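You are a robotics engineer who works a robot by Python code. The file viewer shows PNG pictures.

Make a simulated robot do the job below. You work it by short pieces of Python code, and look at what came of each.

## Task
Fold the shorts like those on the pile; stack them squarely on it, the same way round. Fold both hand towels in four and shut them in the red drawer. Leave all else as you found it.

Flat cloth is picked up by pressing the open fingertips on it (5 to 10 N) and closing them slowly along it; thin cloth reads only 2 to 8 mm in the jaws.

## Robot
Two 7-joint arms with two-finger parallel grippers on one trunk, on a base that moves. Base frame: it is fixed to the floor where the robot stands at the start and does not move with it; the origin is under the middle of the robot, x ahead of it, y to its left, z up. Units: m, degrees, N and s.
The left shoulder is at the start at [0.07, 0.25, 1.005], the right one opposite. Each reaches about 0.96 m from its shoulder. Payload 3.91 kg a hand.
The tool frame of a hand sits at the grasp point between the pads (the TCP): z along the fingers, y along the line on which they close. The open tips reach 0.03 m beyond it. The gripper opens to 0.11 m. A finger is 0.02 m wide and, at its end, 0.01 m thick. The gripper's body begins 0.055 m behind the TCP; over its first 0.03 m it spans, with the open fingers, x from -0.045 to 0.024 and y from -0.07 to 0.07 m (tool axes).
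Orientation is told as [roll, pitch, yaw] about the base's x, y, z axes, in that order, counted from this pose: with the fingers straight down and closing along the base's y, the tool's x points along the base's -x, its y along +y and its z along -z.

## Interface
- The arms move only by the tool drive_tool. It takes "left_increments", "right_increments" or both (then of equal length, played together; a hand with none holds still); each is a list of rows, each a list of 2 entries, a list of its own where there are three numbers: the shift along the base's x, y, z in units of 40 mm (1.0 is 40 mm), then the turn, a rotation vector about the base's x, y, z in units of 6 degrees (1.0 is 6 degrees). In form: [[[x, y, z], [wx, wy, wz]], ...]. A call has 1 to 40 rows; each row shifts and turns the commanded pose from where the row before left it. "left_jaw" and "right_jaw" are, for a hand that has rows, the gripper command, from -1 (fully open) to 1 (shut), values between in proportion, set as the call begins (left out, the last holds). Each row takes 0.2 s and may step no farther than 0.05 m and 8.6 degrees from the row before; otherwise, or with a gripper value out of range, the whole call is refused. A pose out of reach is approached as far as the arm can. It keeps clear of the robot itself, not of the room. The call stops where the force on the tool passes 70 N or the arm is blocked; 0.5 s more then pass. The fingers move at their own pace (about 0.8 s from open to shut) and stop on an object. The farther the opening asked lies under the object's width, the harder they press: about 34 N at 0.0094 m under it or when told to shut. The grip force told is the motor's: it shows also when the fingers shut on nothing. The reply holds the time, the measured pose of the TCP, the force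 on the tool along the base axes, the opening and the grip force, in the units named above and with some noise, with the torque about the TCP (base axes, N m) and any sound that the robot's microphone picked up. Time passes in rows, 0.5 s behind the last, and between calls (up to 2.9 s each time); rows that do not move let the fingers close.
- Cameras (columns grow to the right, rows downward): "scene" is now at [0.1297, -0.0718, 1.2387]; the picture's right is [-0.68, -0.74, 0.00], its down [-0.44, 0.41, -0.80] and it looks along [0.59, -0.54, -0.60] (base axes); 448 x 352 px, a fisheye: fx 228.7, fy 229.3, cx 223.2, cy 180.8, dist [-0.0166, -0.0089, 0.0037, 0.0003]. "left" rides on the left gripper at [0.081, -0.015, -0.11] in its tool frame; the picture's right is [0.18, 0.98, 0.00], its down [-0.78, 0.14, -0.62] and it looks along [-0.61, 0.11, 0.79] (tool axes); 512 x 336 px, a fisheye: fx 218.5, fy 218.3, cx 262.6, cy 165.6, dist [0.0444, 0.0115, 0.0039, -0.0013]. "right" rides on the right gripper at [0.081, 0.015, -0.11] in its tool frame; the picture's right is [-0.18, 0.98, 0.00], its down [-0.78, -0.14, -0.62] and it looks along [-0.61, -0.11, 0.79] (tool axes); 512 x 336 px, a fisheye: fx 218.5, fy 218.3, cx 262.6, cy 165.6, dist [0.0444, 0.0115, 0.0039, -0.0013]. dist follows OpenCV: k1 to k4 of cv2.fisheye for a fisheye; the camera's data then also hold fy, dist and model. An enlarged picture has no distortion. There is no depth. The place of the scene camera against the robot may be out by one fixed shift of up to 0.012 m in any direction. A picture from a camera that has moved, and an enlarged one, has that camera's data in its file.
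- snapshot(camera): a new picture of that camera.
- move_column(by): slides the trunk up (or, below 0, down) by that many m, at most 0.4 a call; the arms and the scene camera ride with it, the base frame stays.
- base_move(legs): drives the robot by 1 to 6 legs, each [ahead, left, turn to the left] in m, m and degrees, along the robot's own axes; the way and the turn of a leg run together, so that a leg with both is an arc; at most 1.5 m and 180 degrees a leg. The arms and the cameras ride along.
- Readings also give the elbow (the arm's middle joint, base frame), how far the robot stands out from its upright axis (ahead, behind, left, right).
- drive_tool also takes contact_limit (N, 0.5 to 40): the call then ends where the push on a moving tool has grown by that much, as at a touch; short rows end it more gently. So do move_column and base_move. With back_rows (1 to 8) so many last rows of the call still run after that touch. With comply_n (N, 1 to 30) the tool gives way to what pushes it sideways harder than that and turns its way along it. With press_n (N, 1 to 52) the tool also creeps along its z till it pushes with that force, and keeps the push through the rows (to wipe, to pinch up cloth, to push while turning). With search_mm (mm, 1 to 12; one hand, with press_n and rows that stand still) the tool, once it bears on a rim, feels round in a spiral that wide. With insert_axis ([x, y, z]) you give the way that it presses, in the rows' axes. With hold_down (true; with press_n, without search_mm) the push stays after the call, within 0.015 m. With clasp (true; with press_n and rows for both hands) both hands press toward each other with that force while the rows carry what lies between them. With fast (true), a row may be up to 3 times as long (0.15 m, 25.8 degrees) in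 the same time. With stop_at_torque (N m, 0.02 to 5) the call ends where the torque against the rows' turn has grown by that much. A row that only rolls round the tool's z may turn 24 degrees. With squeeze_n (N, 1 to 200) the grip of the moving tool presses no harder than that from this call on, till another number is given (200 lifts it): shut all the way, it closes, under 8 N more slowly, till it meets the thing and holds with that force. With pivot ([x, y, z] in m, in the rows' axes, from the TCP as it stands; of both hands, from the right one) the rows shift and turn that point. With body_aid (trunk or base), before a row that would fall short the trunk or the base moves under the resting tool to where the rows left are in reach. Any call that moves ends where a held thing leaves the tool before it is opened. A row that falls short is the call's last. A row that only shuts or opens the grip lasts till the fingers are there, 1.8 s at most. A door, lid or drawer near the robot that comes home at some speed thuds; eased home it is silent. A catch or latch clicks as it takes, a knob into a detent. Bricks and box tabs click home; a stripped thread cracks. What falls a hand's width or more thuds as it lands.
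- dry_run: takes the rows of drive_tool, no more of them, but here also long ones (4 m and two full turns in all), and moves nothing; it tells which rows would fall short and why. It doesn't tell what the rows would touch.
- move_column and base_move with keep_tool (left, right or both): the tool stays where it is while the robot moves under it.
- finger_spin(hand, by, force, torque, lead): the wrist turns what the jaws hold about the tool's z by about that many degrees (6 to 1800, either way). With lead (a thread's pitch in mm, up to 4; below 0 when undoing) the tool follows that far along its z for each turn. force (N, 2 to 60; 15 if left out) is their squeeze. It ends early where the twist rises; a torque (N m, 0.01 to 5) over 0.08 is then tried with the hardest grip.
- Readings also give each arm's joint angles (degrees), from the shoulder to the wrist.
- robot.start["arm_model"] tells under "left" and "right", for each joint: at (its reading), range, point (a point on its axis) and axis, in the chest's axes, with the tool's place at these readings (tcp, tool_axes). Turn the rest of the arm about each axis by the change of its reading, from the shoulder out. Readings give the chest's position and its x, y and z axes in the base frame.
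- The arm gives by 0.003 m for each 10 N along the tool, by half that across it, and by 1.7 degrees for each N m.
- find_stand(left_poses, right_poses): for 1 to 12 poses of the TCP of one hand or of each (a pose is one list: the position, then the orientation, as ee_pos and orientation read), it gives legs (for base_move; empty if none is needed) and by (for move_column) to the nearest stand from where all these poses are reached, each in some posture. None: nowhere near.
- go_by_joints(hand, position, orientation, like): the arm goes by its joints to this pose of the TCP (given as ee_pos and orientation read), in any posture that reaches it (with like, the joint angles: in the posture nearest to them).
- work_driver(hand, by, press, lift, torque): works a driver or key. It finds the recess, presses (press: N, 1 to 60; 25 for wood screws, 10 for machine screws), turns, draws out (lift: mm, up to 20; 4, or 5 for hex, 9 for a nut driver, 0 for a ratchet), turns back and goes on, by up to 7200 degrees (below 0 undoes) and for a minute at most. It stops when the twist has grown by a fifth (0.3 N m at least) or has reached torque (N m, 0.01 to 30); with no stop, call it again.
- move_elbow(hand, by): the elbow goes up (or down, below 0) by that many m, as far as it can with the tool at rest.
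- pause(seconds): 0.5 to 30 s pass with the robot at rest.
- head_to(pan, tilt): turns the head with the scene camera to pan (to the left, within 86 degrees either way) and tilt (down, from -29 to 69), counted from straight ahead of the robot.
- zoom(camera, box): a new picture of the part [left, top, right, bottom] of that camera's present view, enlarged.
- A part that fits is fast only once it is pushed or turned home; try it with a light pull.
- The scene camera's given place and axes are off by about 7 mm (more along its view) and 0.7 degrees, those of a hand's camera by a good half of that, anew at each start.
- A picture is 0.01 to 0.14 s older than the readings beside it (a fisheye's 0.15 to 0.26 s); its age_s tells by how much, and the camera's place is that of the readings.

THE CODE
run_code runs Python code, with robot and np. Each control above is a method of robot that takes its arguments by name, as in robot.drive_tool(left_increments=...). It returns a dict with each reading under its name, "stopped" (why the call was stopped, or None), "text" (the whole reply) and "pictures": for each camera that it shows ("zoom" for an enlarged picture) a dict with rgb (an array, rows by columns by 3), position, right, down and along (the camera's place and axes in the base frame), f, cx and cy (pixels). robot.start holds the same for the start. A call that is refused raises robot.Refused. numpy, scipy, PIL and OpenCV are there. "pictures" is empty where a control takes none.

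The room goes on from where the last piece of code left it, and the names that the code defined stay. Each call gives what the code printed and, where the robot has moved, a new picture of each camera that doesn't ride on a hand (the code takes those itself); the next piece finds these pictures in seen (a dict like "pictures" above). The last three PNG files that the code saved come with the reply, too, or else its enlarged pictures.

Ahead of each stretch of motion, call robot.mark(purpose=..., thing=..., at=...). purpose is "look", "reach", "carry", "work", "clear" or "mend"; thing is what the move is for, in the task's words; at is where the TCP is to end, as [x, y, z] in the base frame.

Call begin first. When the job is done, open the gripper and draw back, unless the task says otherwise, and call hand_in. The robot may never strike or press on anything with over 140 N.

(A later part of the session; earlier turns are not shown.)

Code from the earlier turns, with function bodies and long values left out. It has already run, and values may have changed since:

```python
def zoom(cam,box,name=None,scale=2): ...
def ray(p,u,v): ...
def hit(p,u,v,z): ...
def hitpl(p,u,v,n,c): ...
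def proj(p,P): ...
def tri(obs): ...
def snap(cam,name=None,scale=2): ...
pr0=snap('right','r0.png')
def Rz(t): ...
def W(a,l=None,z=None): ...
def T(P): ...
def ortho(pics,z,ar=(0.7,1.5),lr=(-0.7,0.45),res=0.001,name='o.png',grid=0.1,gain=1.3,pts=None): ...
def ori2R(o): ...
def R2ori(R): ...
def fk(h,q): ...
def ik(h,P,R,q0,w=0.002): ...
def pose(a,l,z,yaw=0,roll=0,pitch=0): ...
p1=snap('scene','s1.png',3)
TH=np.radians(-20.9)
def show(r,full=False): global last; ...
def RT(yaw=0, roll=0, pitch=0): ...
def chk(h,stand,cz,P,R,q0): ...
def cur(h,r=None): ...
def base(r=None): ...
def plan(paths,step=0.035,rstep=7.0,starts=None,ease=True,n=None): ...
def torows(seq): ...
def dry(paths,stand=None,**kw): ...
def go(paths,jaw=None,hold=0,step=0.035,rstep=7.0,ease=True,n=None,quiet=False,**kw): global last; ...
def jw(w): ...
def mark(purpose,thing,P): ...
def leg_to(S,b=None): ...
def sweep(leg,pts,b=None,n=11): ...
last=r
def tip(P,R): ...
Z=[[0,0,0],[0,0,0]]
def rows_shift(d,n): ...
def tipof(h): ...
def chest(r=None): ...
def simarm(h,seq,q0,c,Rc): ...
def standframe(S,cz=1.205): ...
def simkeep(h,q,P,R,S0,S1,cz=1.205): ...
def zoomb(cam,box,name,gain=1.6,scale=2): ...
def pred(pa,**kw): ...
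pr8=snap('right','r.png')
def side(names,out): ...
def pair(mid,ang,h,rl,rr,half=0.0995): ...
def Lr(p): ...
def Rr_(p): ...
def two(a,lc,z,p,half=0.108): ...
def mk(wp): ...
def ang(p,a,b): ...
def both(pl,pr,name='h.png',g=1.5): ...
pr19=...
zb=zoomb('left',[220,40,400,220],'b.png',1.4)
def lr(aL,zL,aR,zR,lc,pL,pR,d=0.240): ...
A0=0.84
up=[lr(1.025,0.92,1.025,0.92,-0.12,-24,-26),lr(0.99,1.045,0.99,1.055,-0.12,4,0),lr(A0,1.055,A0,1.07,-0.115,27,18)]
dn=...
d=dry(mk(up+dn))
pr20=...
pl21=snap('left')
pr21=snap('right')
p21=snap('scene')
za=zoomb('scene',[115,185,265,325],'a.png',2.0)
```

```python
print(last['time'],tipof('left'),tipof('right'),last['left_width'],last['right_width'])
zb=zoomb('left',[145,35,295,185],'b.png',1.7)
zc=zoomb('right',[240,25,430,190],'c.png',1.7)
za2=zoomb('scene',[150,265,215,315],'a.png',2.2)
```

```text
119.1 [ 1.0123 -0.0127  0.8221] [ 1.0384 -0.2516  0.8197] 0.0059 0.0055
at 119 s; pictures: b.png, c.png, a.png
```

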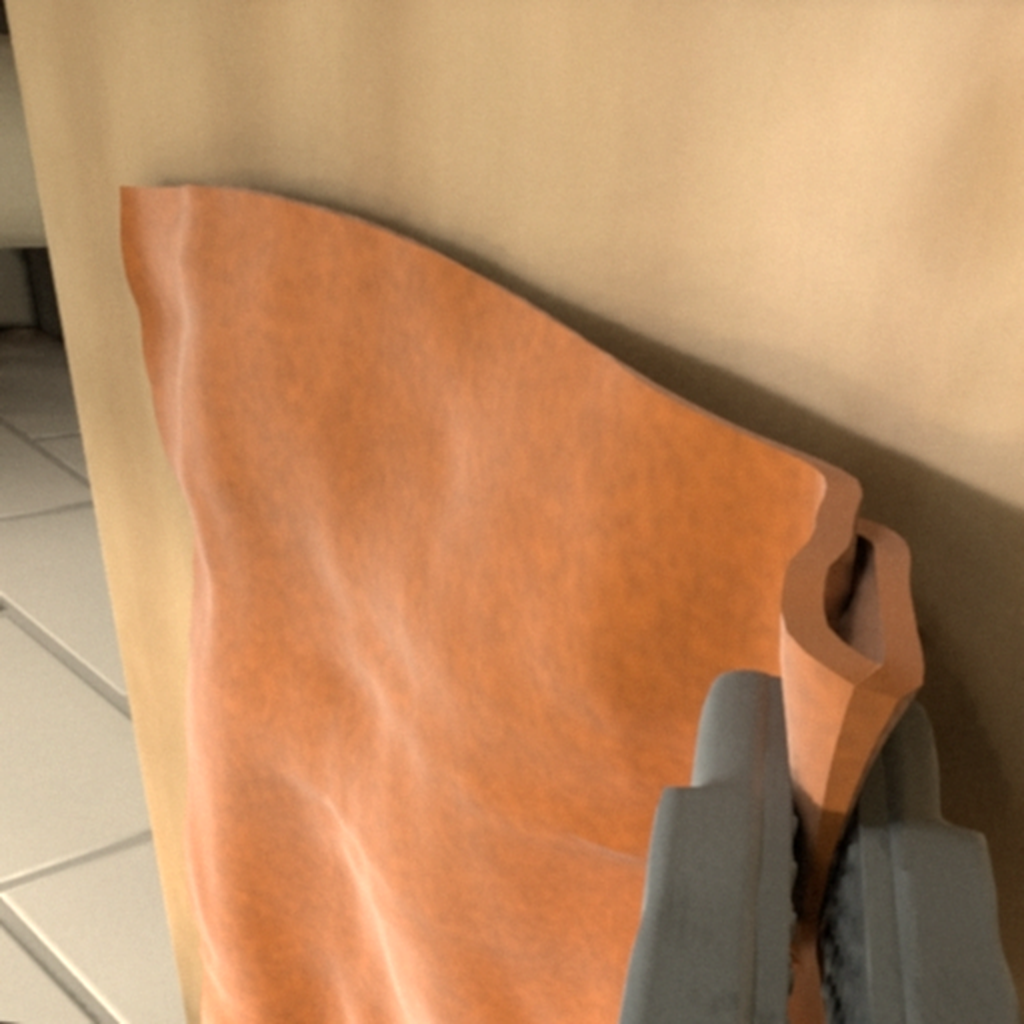

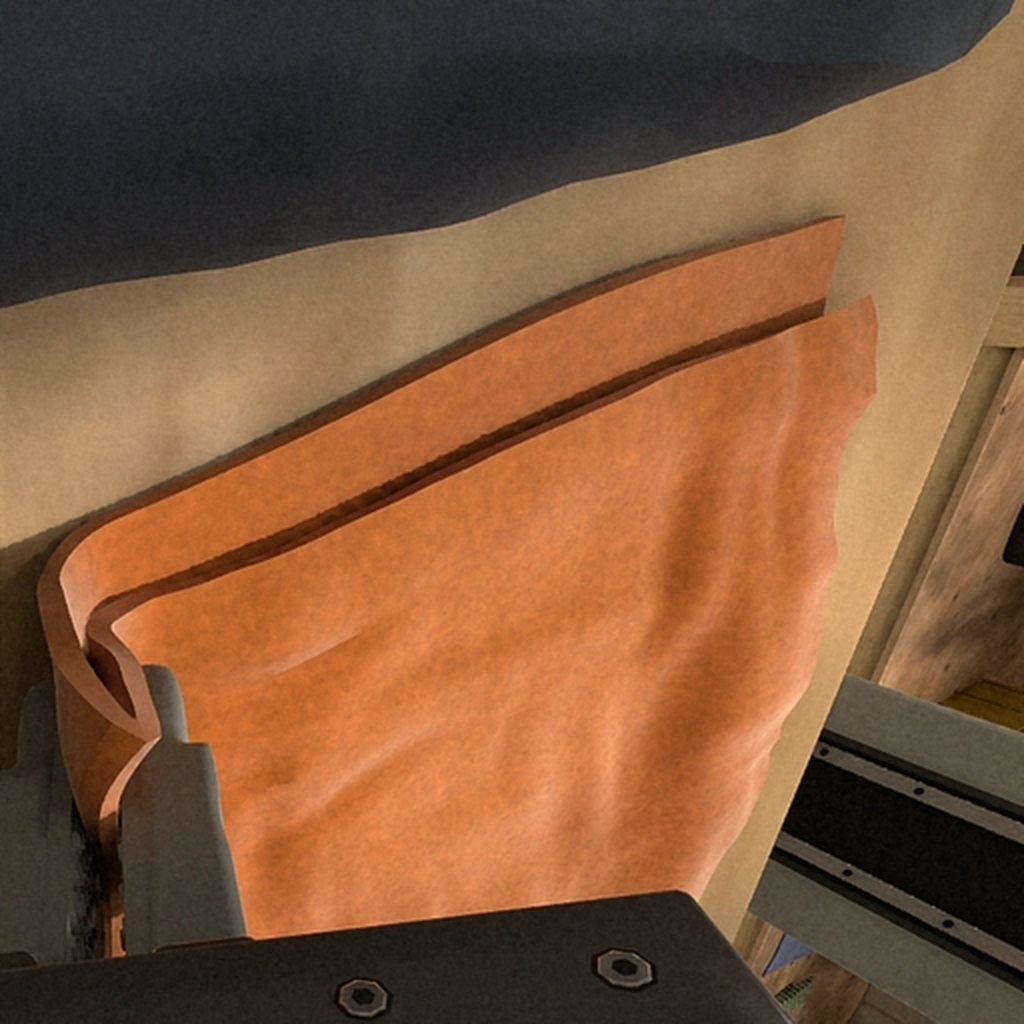

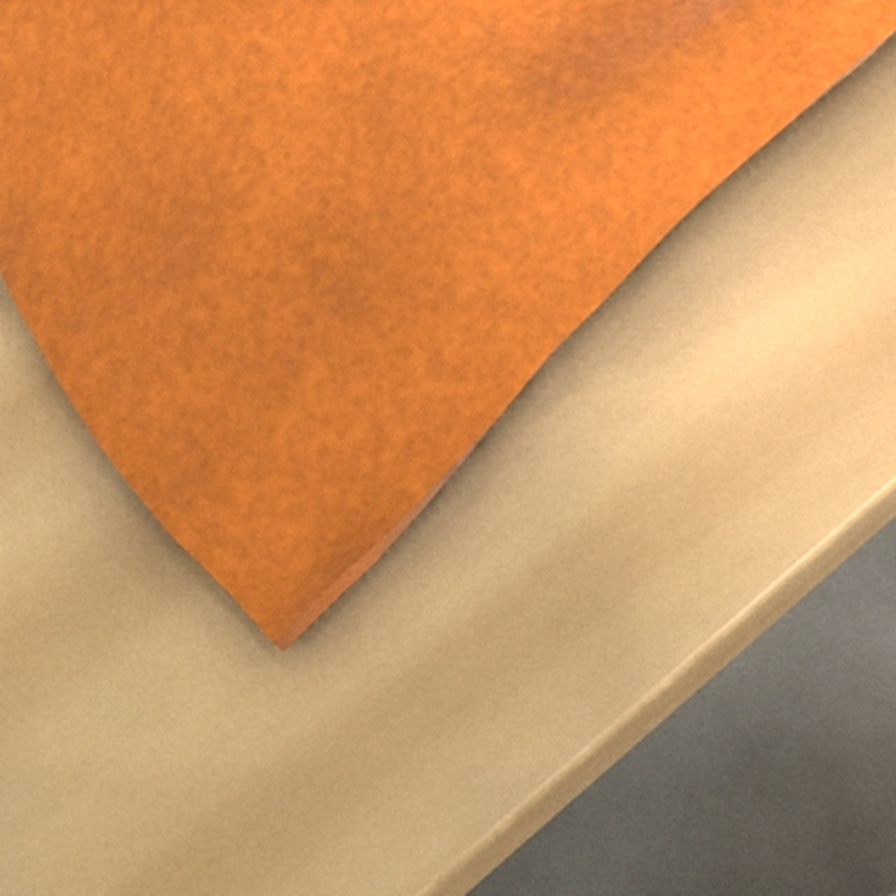

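```python
(Pl,Rl),(Pr,Rr)=cur('left'),cur('right')
pa={'left':[(Pl-0.02*Rl[:,2]+[0,0,0.003],Rl),(Pl-0.06*Rl[:,2]+[0,0,0.005],Rl),tip((1.08,0.05,0.97),RT(-55,0,15))],
    'right':[(Pr-0.02*Rr[:,2]+[0.002,0,0.002],Rr),(Pr-0.06*Rr[:,2]+[0.006,0,0.002],Rr),tip((1.0,-0.24,0.98),Rr_(0))]}
d=dry(pa)
mark('clear','the orange hand towel',pa['right'][-1][0])
pl=plan(pa,step=0.028)
r=show(robot.drive_tool(left_increments=[Z]*2+torows(pl['left']),right_increments=[Z]*2+torows(pl['right']),left_jaw=jw(0.03),right_jaw=jw(0.03)))
p22=snap('scene'); za=zoomb('scene',[115,185,265,325],'a.png',2.0); zh=zoomb('scene',[228,215,320,295],'b.png',2.4)
ortho([p22,za],0.805,name='o.png',ar=(0.72,1.17),lr=(-0.35,0.12),res=0.0006,gain=2.0,grid=0.05)
```

```text
dry 10 rows: every row is in reach
t 122.5 stopped None
left T [1.0875 0.05   0.9989] oriT [-12.6   8.8 -56.1] F [ 0.3 -0.1  0.5] w 0.0296 g 0.1 elb [1.075 0.415 1.223] q [99.1, 70.9, -103.8, 116.8, 105.4, -85.9, 27.6]
right T [ 1.0005 -0.2404  1.0101] oriT [ 0.6  0.1 90. ] F [-0.1 -0.1 -0.1] w 0.0296 g 0.0 elb [ 0.7   -0.453  1.257] q [98.1, 8.7, -100.6, 87.4, -81.4, 81.5, 128.8]
base [0.5163 0.0631] -38.7 chest z 1.2038 out [0.63, 0.29, 0.7, 0.36]
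["left joints allow a turn about the tool's z of: [200.0, -140.0]", "right joints allow a turn about the tool's z of: [40.0, -300.0]"]
at 123 s; pictures: scene, a.png, b.png, o.png
```

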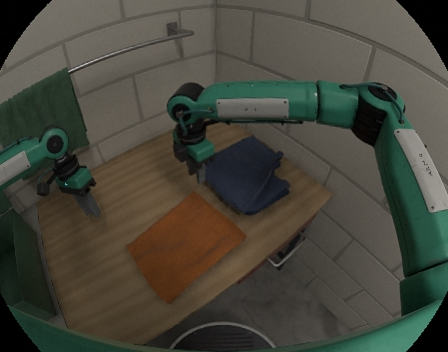

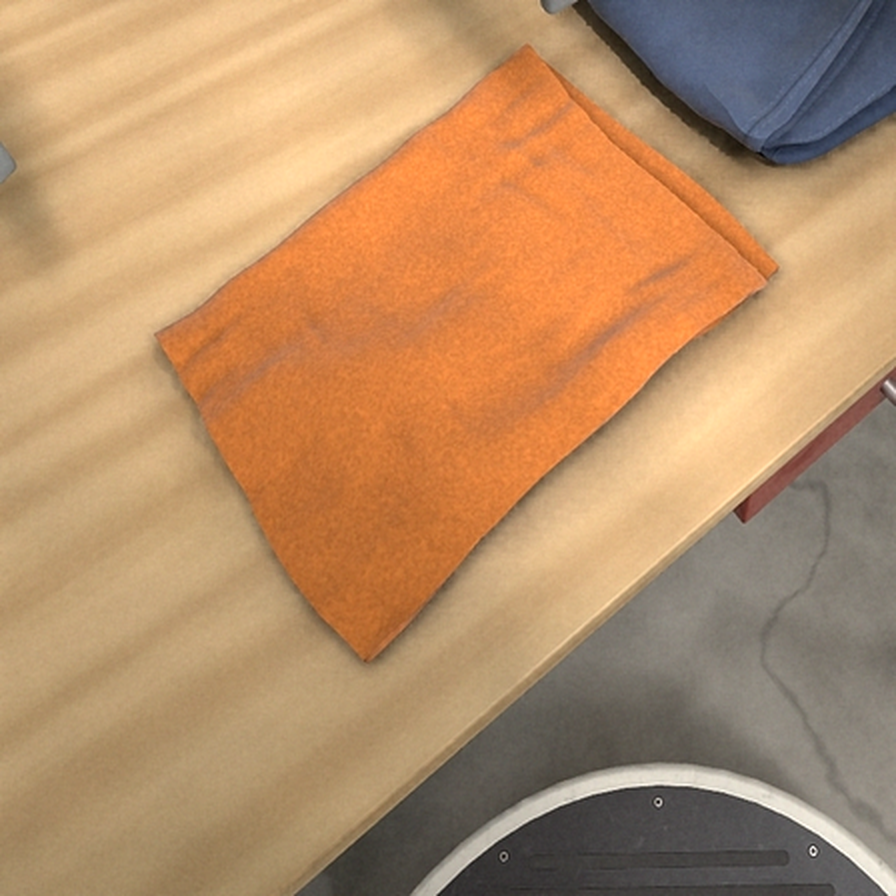

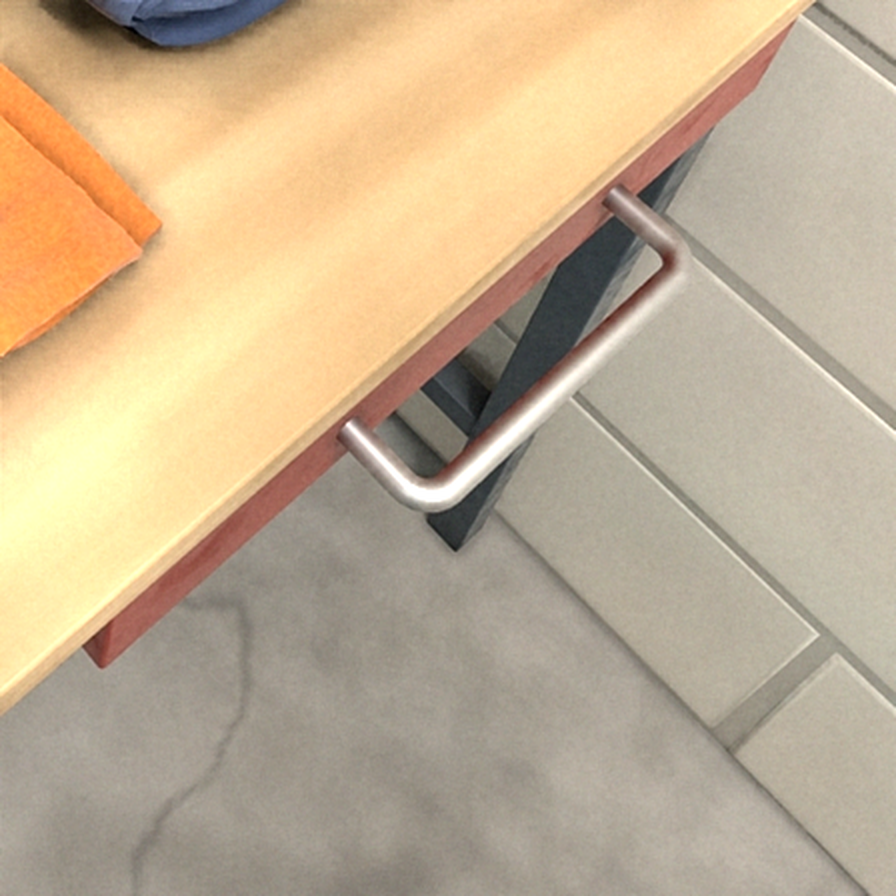

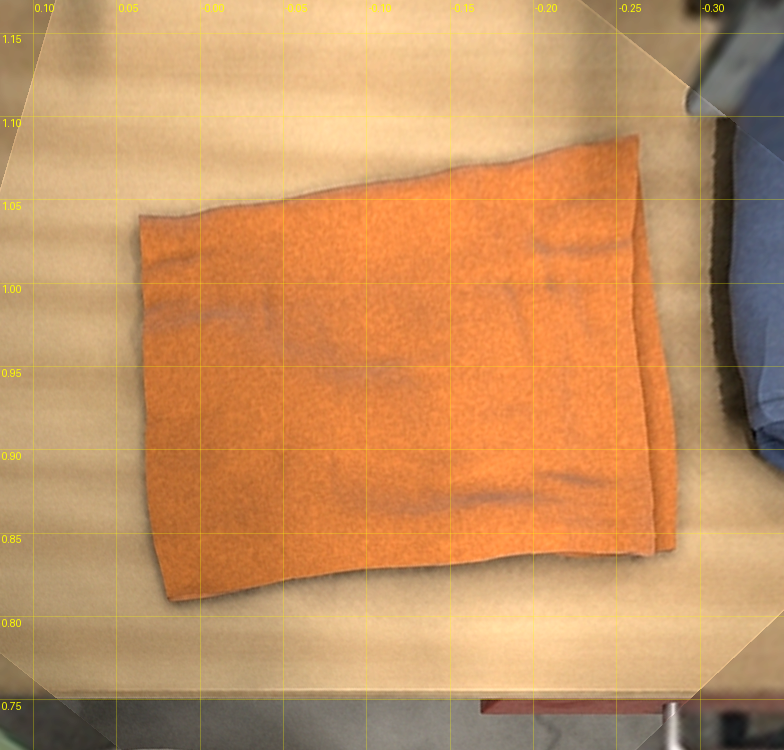

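```python
pl22=snap('left','l.png'); pr22=snap('right','r.png')
c=proj(pl22,W(np.array([[0.8,0.02,0.8],[1.06,0.03,0.8],[0.93,-0.1,0.8]]))); print(c)
x0,y0=c.min(0)-15; x1,y1=c.max(0)+15
zb=zoomb('left',[max(0,x0),max(0,y0),x1,y1],'b.png',1.7)
for n,o in dict(hL=[(zh,428/2,497/2),(p1,993/3,749/3)],hR=[(zh,680/2,262/2),(p1,1084/3,749/3)],hL2=[(zh,428/2,497/2),(pr0,547/2,362/2)],LL=[(zh,103/2,668/2),(p1,901/3,742/3)],hL3=[(zh,428/2,497/2),(pr8,397/2,36/2)],hR3=[(zh,680/2,262/2),(pr8,178/2,108/2)]).items():
    X,e=tri(o); print(n,T(X),e)
```

```text
[[151.8447  -5.6588]
 [266.0604  98.332 ]
 [161.223   97.0647]]
hL [ 0.726  -0.3251  0.7172] [0.0013, 0.0013]
hR [ 0.7258 -0.4743  0.7205] [0.001, 0.001]
hL2 [ 0.7291 -0.3294  0.7101] [0.0032, 0.0032]
LL [ 0.764  -0.2012  0.6765] [0.0021, 0.0021]
hL3 [ 0.728  -0.3303  0.7018] [0.0001, 0.0001]
hR3 [ 0.7252 -0.4903  0.6995] [0.0047, 0.0047]
at 123 s; pictures: l.png, r.png, b.png
```

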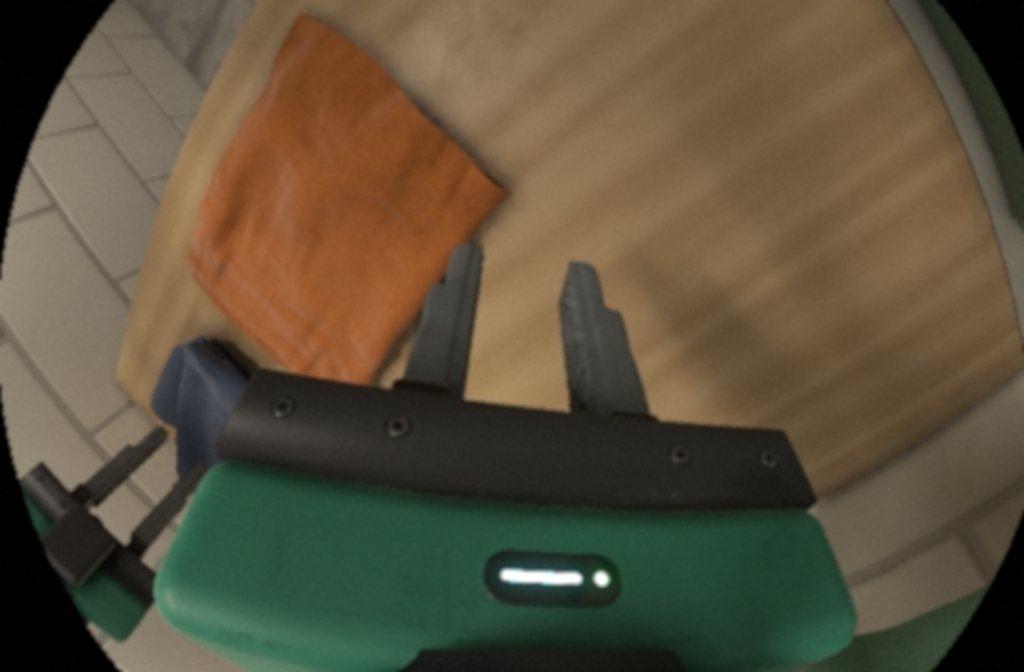

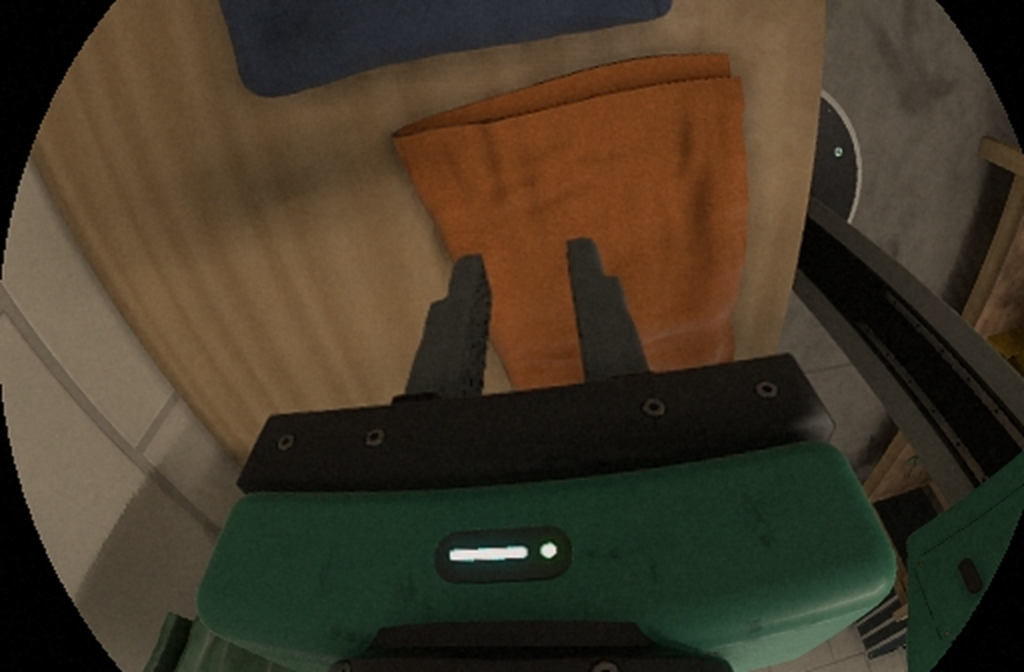

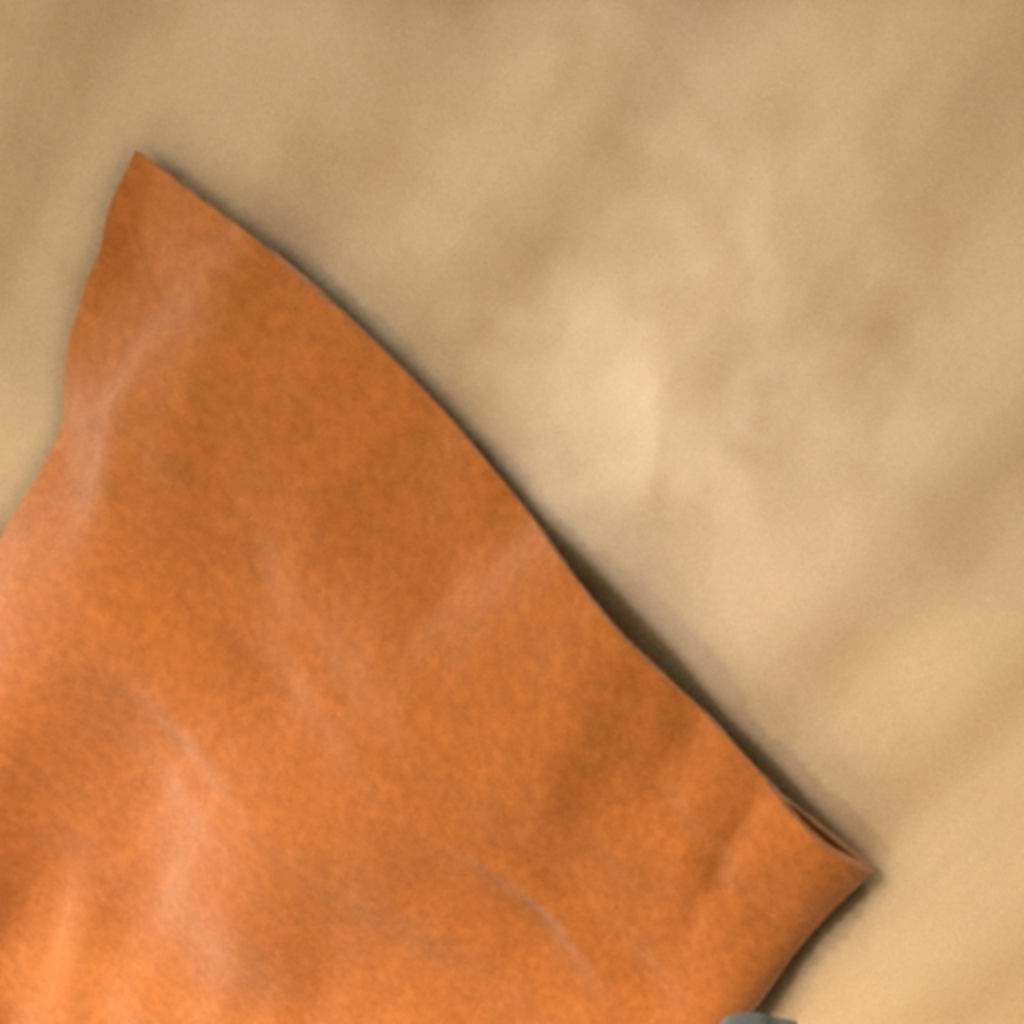

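```python
fc=T(hit(zb,873/2,872/2,0.807)); fe=T(hit(zb,760/2,1010/2,0.807)); print('fold corner',fc,'fold edge',fe,'near corner',T(hit(zb,136/2,153/2,0.803)),'steps',T(hit(zb,540/2,530/2,0.808)),T(hit(zb,240/2,230/2,0.806)))
lt=fc[1]-0.022; at=np.interp(-lt,[-fc[1],-fe[1]],[fc[0],fe[0]])-0.009; print(at,lt)
pa={'left':[tip((at+0.01,lt+0.008,0.88),RT(-25,0,4)),tip((at,lt,0.824),RT(0))]}
d=dry(pa)
mark('mend','the orange hand towel',(at+0.04,lt,0.838))
r=go(pa,jaw={'left':1},step=0.03,rstep=8,quiet=True)
r=show(robot.drive_tool(left_increments=[Z]*6,press_n=4))
print(tipof('left'))
pl23=snap('left','l.png')
```

```text
fold corner [1.0488 0.0226 0.807 ] fold edge [ 1.0537 -0.0291  0.807 ] near corner [0.8139 0.0043 0.803 ] steps [0.9338 0.0175 0.808 ] [0.8429 0.0114 0.806 ]
1.04188395941498 0.0005705103956136007
dry 10 rows: every row is in reach
t 126.4 stopped None
left T [1.0408 0.0011 0.8463] oriT [ 0.  -0.2 -0.1] F [0.  0.  0.2] w 0.0 g 25.8 elb [1.108 0.338 1.179] q [85.6, 58.6, -113.3, 121.8, 72.4, -68.6, 105.5]
right T [ 0.9998 -0.24    1.01  ] oriT [ 0.7  0.  90.1] F [-0.   0.1 -0.1] w 0.0296 g 0.0 elb [ 0.701 -0.453  1.257] q [98.1, 8.7, -100.6, 87.4, -81.3, 81.5, 128.8]
base [0.5163 0.0631] -38.7 chest z 1.204 out [0.63, 0.29, 0.66, 0.36]
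["left joints allow a turn about the tool's z of: [280.0, -70.0]"]
[1.0409 0.0011 0.8163]
at 126 s; pictures: scene, l.png
```

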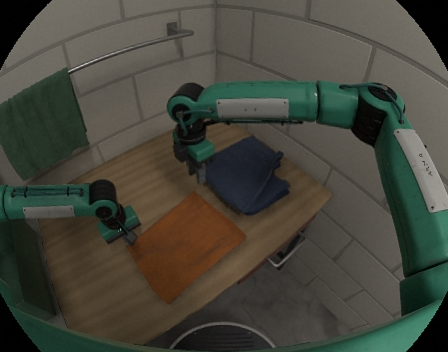

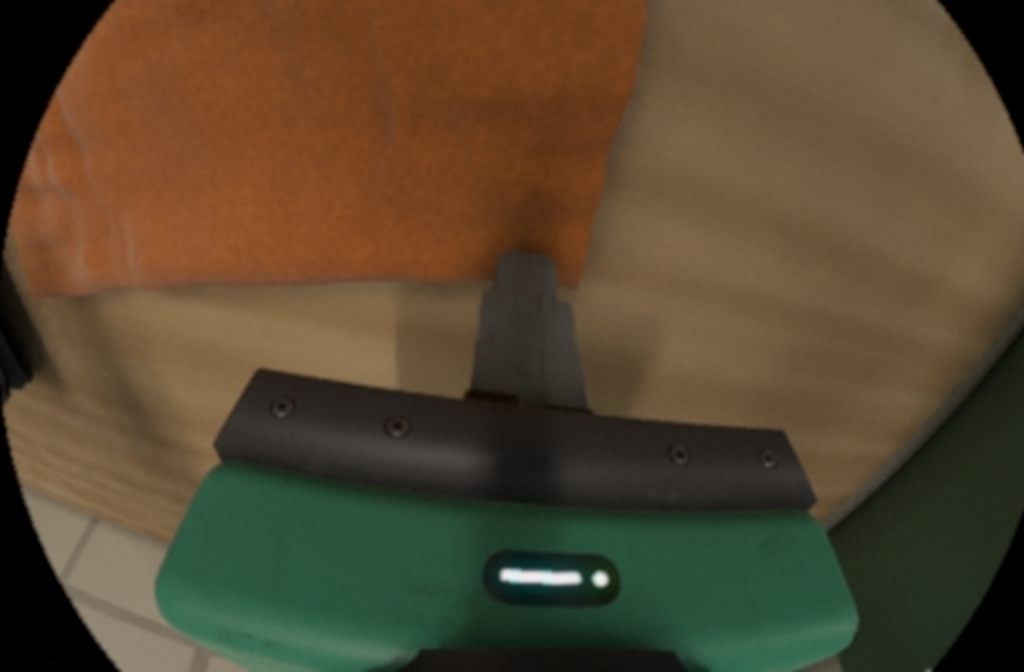

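```python
r=show(robot.drive_tool(left_increments=rows_shift((0,0,-0.007),1)+[Z]*5+rows_shift((0.042,0,0),6),press_n=5))
print(tipof('left'))
p24=snap('scene'); za=zoomb('scene',[115,185,265,325],'a.png',2.0)
ortho([p24,za],0.805,name='o.png',ar=(0.72,1.17),lr=(-0.35,0.12),res=0.0006,gain=2.0,grid=0.05)
```

```text
t 129.3 stopped None
left T [1.0825 0.0006 0.8381] oriT [ 0.   0.  -0.1] F [-1.6 -0.5  4.1] w 0.0 g 27.0 elb [1.107 0.342 1.177] q [84.9, 59.2, -112.2, 115.3, 75.2, -67.3, 98.1]
right T [ 0.9995 -0.2401  1.0101] oriT [ 0.7  0.  90.1] F [-0.1  0.1 -0.1] w 0.0296 g 0.1 elb [ 0.701 -0.453  1.257] q [98.1, 8.6, -100.6, 87.4, -81.3, 81.6, 128.8]
base [0.5163 0.0631] -38.7 chest z 1.2043 out [0.63, 0.29, 0.67, 0.36]
["left joints allow a turn about the tool's z of: [270.0, -70.0]"]
[1.0825 0.0006 0.8081]
at 129 s; pictures: scene, a.png, o.png
```

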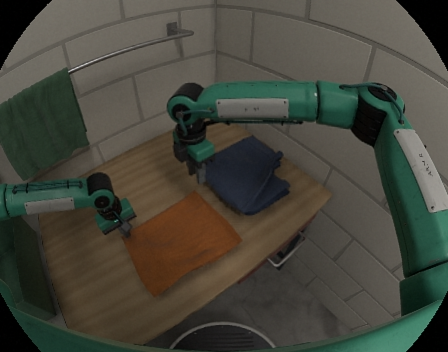

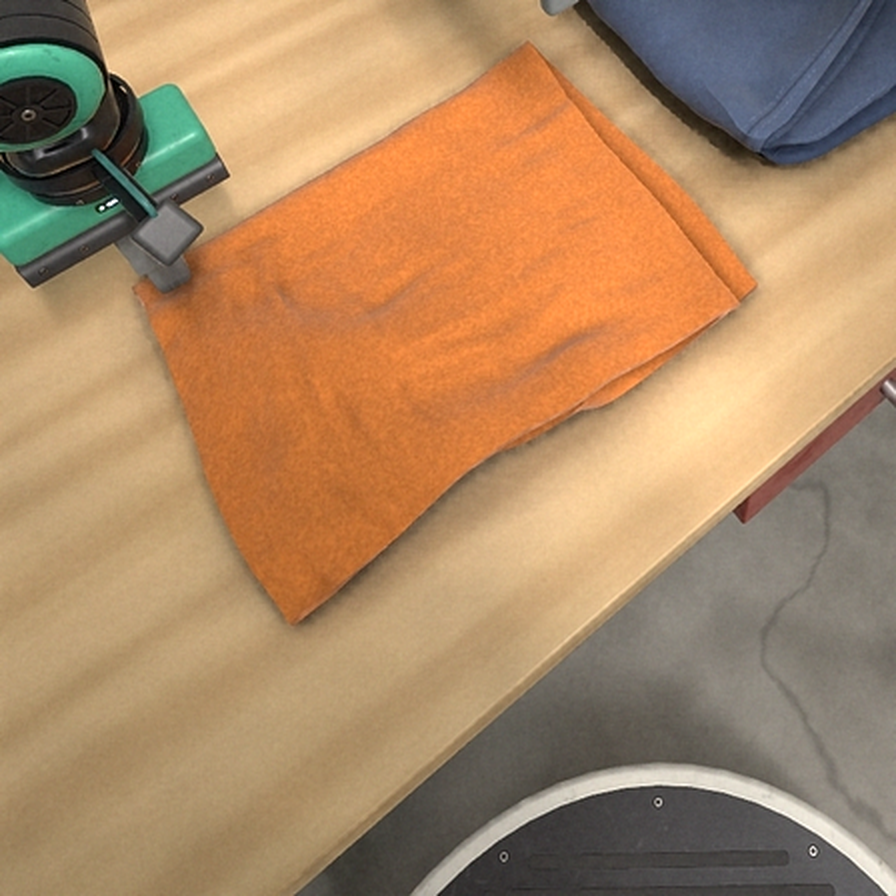

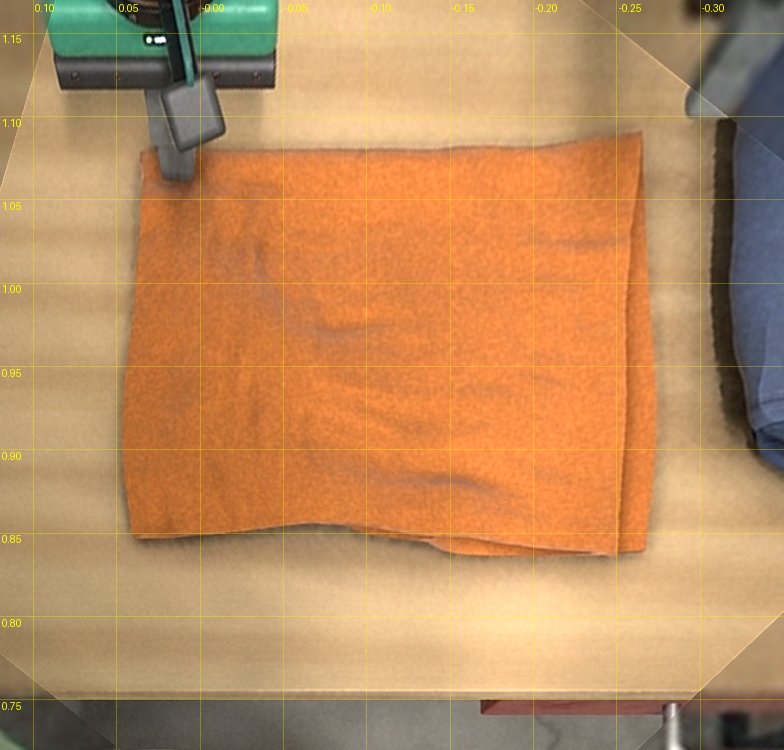

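```python
mark('mend','the orange hand towel',(1.145,-0.004,0.838))
r=show(robot.drive_tool(left_increments=rows_shift((0.062,-0.004,0),8),press_n=5))
p24=snap('scene'); za=zoomb('scene',[110,175,260,315],'a.png',2.0)
ortho([p24,za],0.805,name='o.png',ar=(0.75,1.2),lr=(-0.35,0.12),res=0.0006,gain=2.0,grid=0.05)
```

```text
t 131.4 stopped None
left T [ 1.1448 -0.0032  0.8384] oriT [-0.   0.1 -0.1] F [-1.8  0.3  4.4] w 0.0 g 26.2 elb [1.109 0.337 1.177] q [84.8, 58.6, -110.1, 105.5, 80.2, -67.1, 87.7]
right T [ 0.9995 -0.2399  1.0102] oriT [ 0.7  0.  90.1] F [-0.1  0.3  0. ] w 0.0296 g 0.0 elb [ 0.701 -0.453  1.257] q [98.1, 8.6, -100.6, 87.4, -81.3, 81.5, 128.8]
base [0.5163 0.0631] -38.7 chest z 1.2044 out [0.63, 0.29, 0.66, 0.36]
["left joints allow a turn about the tool's z of: [260.0, -80.0]"]
at 131 s; pictures: scene, a.png, o.png
```

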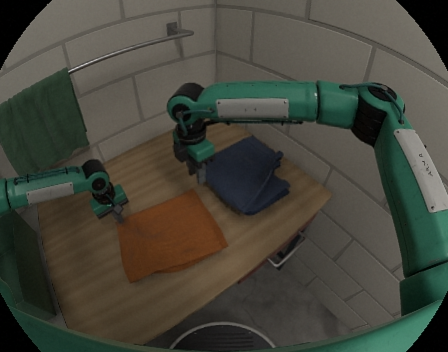

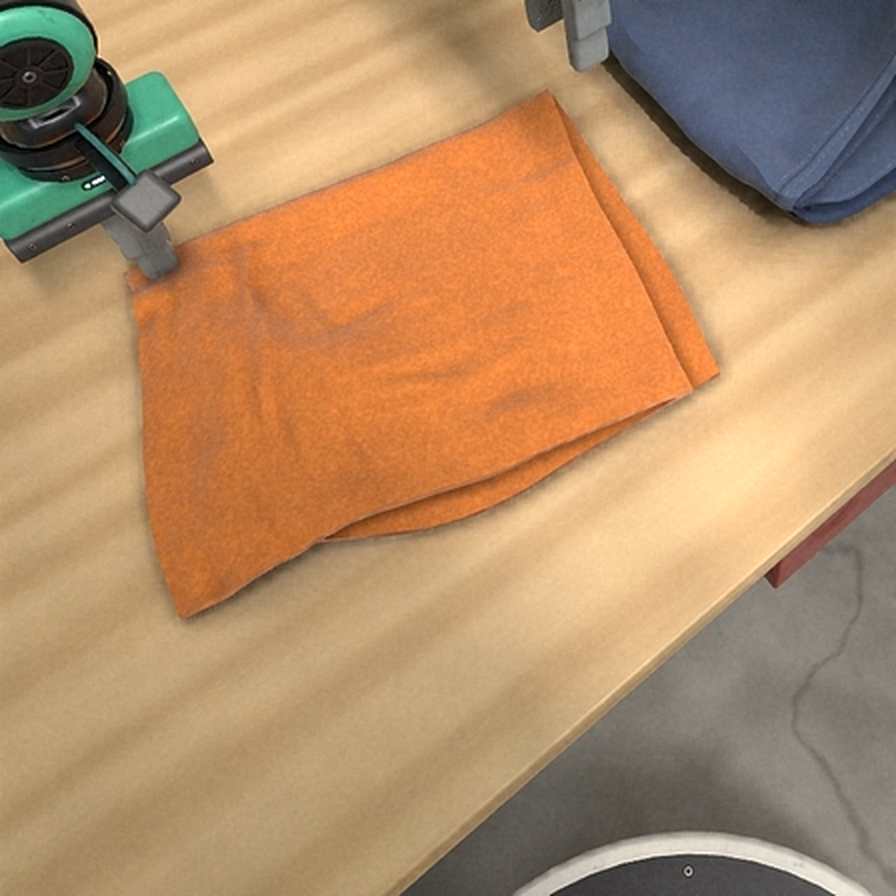

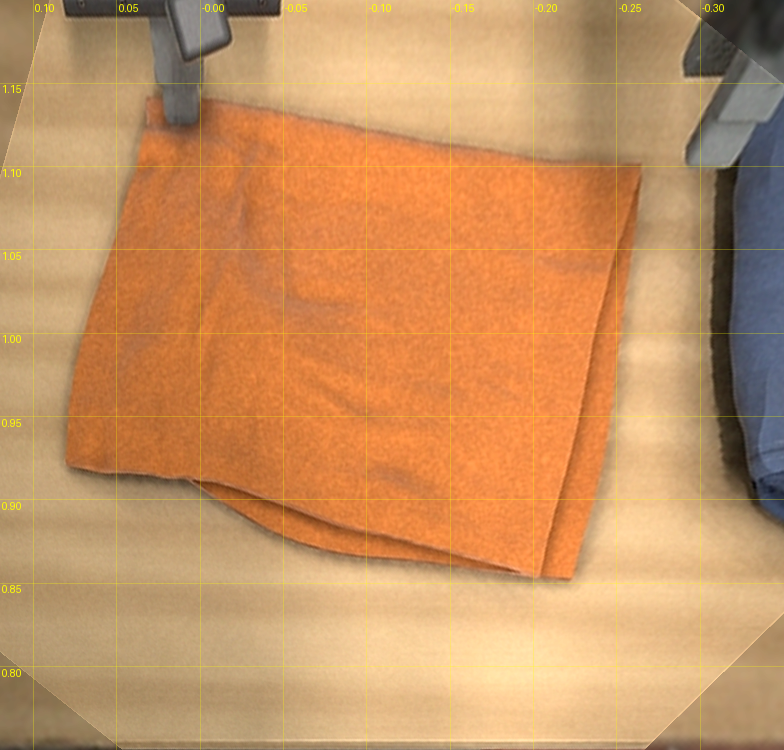

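```python
pa={'left':[tip((1.142,0.0,0.85),RT(0)),tip((1.10,0.10,0.94),RT(0))]}
mark('clear','the orange hand towel',pa['left'][-1][0])
r=go(pa,step=0.035)
SB=(0.50,0.04,-58)
def ride(P,R,S0,S1):
    Rd=Rz(np.radians(S1[2]-S0[2])); return Rd@(np.array(P)-[S0[0],S0[1],0])+[S1[0],S1[1],0],Rd@R
HB=np.array([0.727,-0.405,0.703]); RH=Rr_(-45)
Ppre=np.array([0.69,-0.37,0.95])
Pn,Rn=ride(Ppre,RH,SB,base()); print(Pn,R2ori(Rn))
c,Rc=chest(); q0=np.array(last['right_joint angles']); qn=q0.copy(); qn[4]+=180; qn[5]*=-1; qn[6]-=180
q1,e=ik('right',Rc.T@(Pn-c),Rc.T@Rn,qn); print(q1.round(0),e)
for s in np.linspace(0,1,6):
    p,R,pts=fk('right',q0+(q1-q0)*s); print((Rc@(p+0.03*R[:,2])+c).round(2),(Rc@pts[3]+c).round(2))
cB,RcB=standframe(SB); st=(Ppre,RH); q=q1
for w in ([(HB-0.05*RH[:,2],RH),(HB-0.01*RH[:,2],RH)],[(HB-0.01*RH[:,2]-[0.32,0,0],RH)]):
    seq=plan({'right':w},starts={'right':st},step=0.045,ease=False)['right']; o=simarm('right',seq,q,cB,RcB); q=o[-1][0]; st=seq[-1]
    print(max(x[1] for x in o).round(4),min(x[2][3][1] for x in o).round(3),o[-1][2][3].round(3),q.round(0))
```

```text
t 133.3 stopped None
left T [1.1004 0.0999 0.9687] oriT [-0.1 -0.1 -0.1] F [0.2 0.2 0. ] w 0.0 g 26.4 elb [1.042 0.464 1.211] q [95.4, 79.6, -103.9, 125.7, 85.5, -82.3, 84.6]
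right T [ 0.9998 -0.2403  1.01  ] oriT [ 0.7  0.  90. ] F [-0.1  0.1 -0.1] w 0.0296 g 0.0 elb [ 0.701 -0.453  1.258] q [97.8, 8.7, -100.7, 87.4, -81.5, 81.3, 128.7]
base [0.5163 0.0631] -38.7 chest z 1.2068 out [0.63, 0.29, 0.72, 0.36]
["left joints allow a turn about the tool's z of: [250.0, -80.0]"]
[ 0.8311 -0.261   0.95  ] [-45.    0.  109.3]
[ 73.  50. -96. 134.  42. -46. -49.] 5.839278520447432e-05
[ 1.   -0.24  0.98] [ 0.7  -0.45  1.26]
[ 0.96 -0.13  0.99] [ 0.66 -0.49  1.22]
[ 0.96 -0.09  1.05] [ 0.62 -0.52  1.19]
[ 0.98 -0.14  1.08] [ 0.56 -0.54  1.16]
[ 0.96 -0.21  1.03] [ 0.5  -0.56  1.14]
[ 0.85 -0.25  0.93] [ 0.44 -0.56  1.13]
0.0 -0.534 [ 0.261 -0.492  1.   ] [ 51.  38. -99. 103.  21. -26. -51.]
0.0001 -0.492 [ 0.015 -0.392  1.117] [ 21.  79. -84. 116.   3.   0. -53.]
at 133 s; pictures: scene
```

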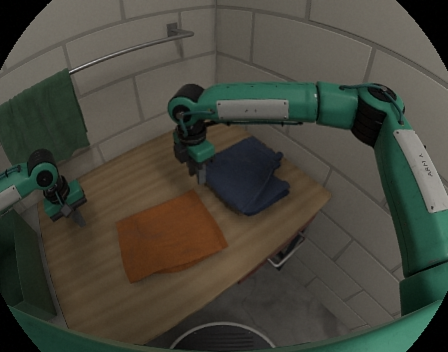

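```python
print('bench foot',T(hit(pr20,1367/1.5-512,215/1.5,0)),T(hit(pr20,1378/1.5-512,222/1.5,0)),'bin',T(hit(pr20,1397/1.5-512,25/1.5,0)))
leg=leg_to(SB); sw=sweep(leg,[T(last['right_elbow']),tipof('right'),tipof('left'),T(last['left_elbow'])]); print(leg,sw[-1].round(3),sw[:,0,1].min())
mark('reach','the red drawer',sw[-1,1]+[0,0,0.03])
r=show(robot.base_move(legs=[leg]))
c,Rc=chest(); q0=np.array(last['right_joint angles']); qn=q0.copy(); qn[4]+=180; qn[5]*=-1; qn[6]-=180
Ppre=np.array([0.68,-0.39,0.92])
q1,e=ik('right',Rc.T@(Ppre-c),Rc.T@RH,qn); print(q1.round(0),e)
for s in np.linspace(0,1,7):
    p,R,pts=fk('right',q0+(q1-q0)*s); print((Rc@(p+0.03*R[:,2])+c).round(2),(Rc@pts[3]+c).round(2))
p25=snap('scene','s.png',3)
```

```text
bench foot [-0.7388  0.9127  0.    ] [-0.8844  1.021   0.    ] bin [-0.8269 -0.259   0.    ]
[0.006506203643923246, -0.027637141350281513, -19.299999999999997] [[ 0.504 -0.508  1.258]
 [ 0.856 -0.406  0.98 ]
 [ 1.063 -0.118  0.939]
 [ 1.129  0.245  1.211]] -0.5080102730448759
t 135.1 stopped None
left T [ 1.0639 -0.1131  0.9687] oriT [  0.    0.  -18.9] F [-0.1 -0.   0. ] w 0.0 g 26.5 elb [1.126 0.251 1.211] q [95.4, 79.5, -103.9, 125.6, 85.5, -82.3, 84.7]
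right T [ 0.8598 -0.4028  1.0099] oriT [ 0.7  0.  71.3] F [0.2 0.3 0.1] w 0.0296 g 0.0 elb [ 0.507 -0.508  1.258] q [97.9, 8.7, -100.7, 87.4, -81.5, 81.3, 128.7]
base [0.5008 0.0394] -57.5 chest z 1.2069 out [0.63, 0.29, 0.72, 0.36]
[ 70.  53. -97. 131.  40. -42. -53.] 6.186201771932577e-05
[ 0.86 -0.4   0.98] [ 0.51 -0.51  1.26]
[ 0.86 -0.31  0.98] [ 0.47 -0.53  1.23]
[ 0.86 -0.27  1.02] [ 0.42 -0.54  1.2 ]
[ 0.87 -0.28  1.05] [ 0.37 -0.55  1.17]
[ 0.85 -0.34  1.04] [ 0.31 -0.55  1.15]
[ 0.8  -0.39  0.98] [ 0.26 -0.54  1.13]
[ 0.7  -0.39  0.9 ] [ 0.21 -0.52  1.12]
at 135 s; pictures: scene, s.png
```

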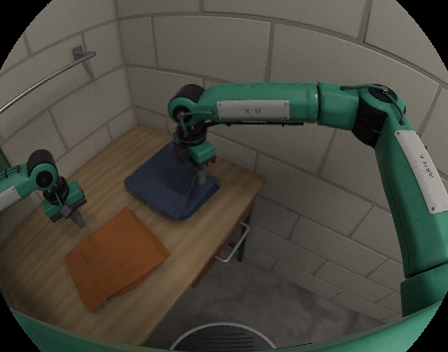

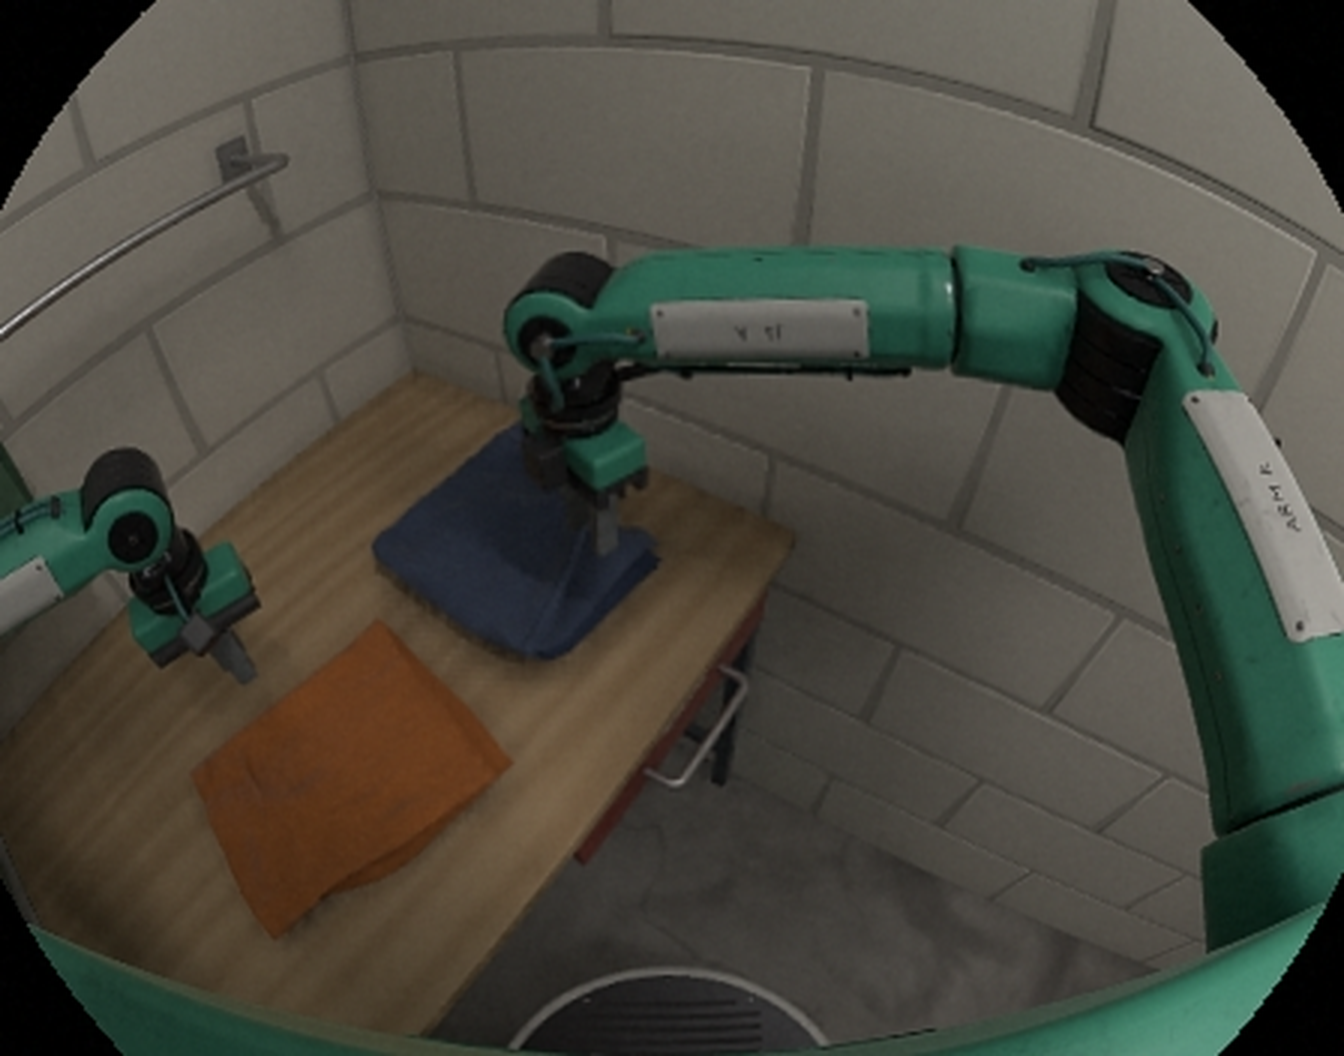

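```python
Ppre=np.array([0.675,-0.38,0.90])
q1,e=ik('right',Rc.T@(Ppre-c),Rc.T@RH,qn)
mark('reach','the red drawer',HB)
r=show(robot.go_by_joints(hand='right',position=[float(x) for x in W(Ppre)],orientation=[float(x) for x in R2ori(Rz(TH)@RH)],like=[float(x) for x in q1]))
if r['right_joint angles'][5]<0 and not r['stopped']:
    pa={'right':[(HB-0.11*RH[:,2]+[0,0.005,0.02],RH),(HB-0.065*RH[:,2],RH)]}
    pred(pa); d=dry(pa)
    r=go(pa,jaw={'right':jw(0.04)},step=0.03)
pr26=snap('right','r.png'); zc=zoomb('right',[170,30,370,220],'c.png',2.0)
```

```text
t 139.2 stopped None
left T [ 1.064  -0.1125  0.9683] oriT [  0.    0.  -18.8] F [0.2 0.1 0. ] w 0.0 g 26.6 elb [1.126 0.251 1.21 ] q [95.3, 79.5, -103.8, 125.4, 85.6, -82.3, 84.5]
right T [ 0.6744 -0.3804  0.8998] oriT [-45.   -0.1  89.8] F [ 0.4  0.  -0.3] w 0.0296 g 0.1 elb [ 0.2   -0.517  1.099] q [66.0, 52.5, -96.2, 131.8, 35.5, -42.5, -51.4]
base [0.5008 0.0394] -57.4 chest z 1.206 out [0.49, 0.29, 0.72, 0.62]
right err 0.000 elbow min [ 0.179 -0.516  1.029] max [ 0.217 -0.492  1.101] end [ 0.217 -0.492  1.029] wrist end [ 0.547 -0.405  0.883] q [ 52.  47. -98. 112.  23. -28. -53.]
dry 6 rows: every row is in reach
t 141.1 stopped None
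left T [ 1.064  -0.1125  0.9688] oriT [ -0.1  -0.1 -18.9] F [ 0.  -0.1  0. ] w 0.0 g 26.0 elb [1.126 0.251 1.21 ] q [95.4, 79.5, -103.8, 125.5, 85.7, -82.4, 84.5]
right T [ 0.6816 -0.4048  0.7493] oriT [-44.9  -0.1  90.3] F [ 0.2 -0.   0.1] w 0.0398 g 0.0 elb [ 0.215 -0.494  1.028] q [52.2, 47.1, -98.1, 112.5, 23.7, -28.2, -53.7]
base [0.5008 0.0394] -57.4 chest z 1.2059 out [0.51, 0.29, 0.72, 0.6]
["right joints allow a turn about the tool's z of: [320.0, -200.0]"]
at 141 s; pictures: scene, r.png, c.png
```

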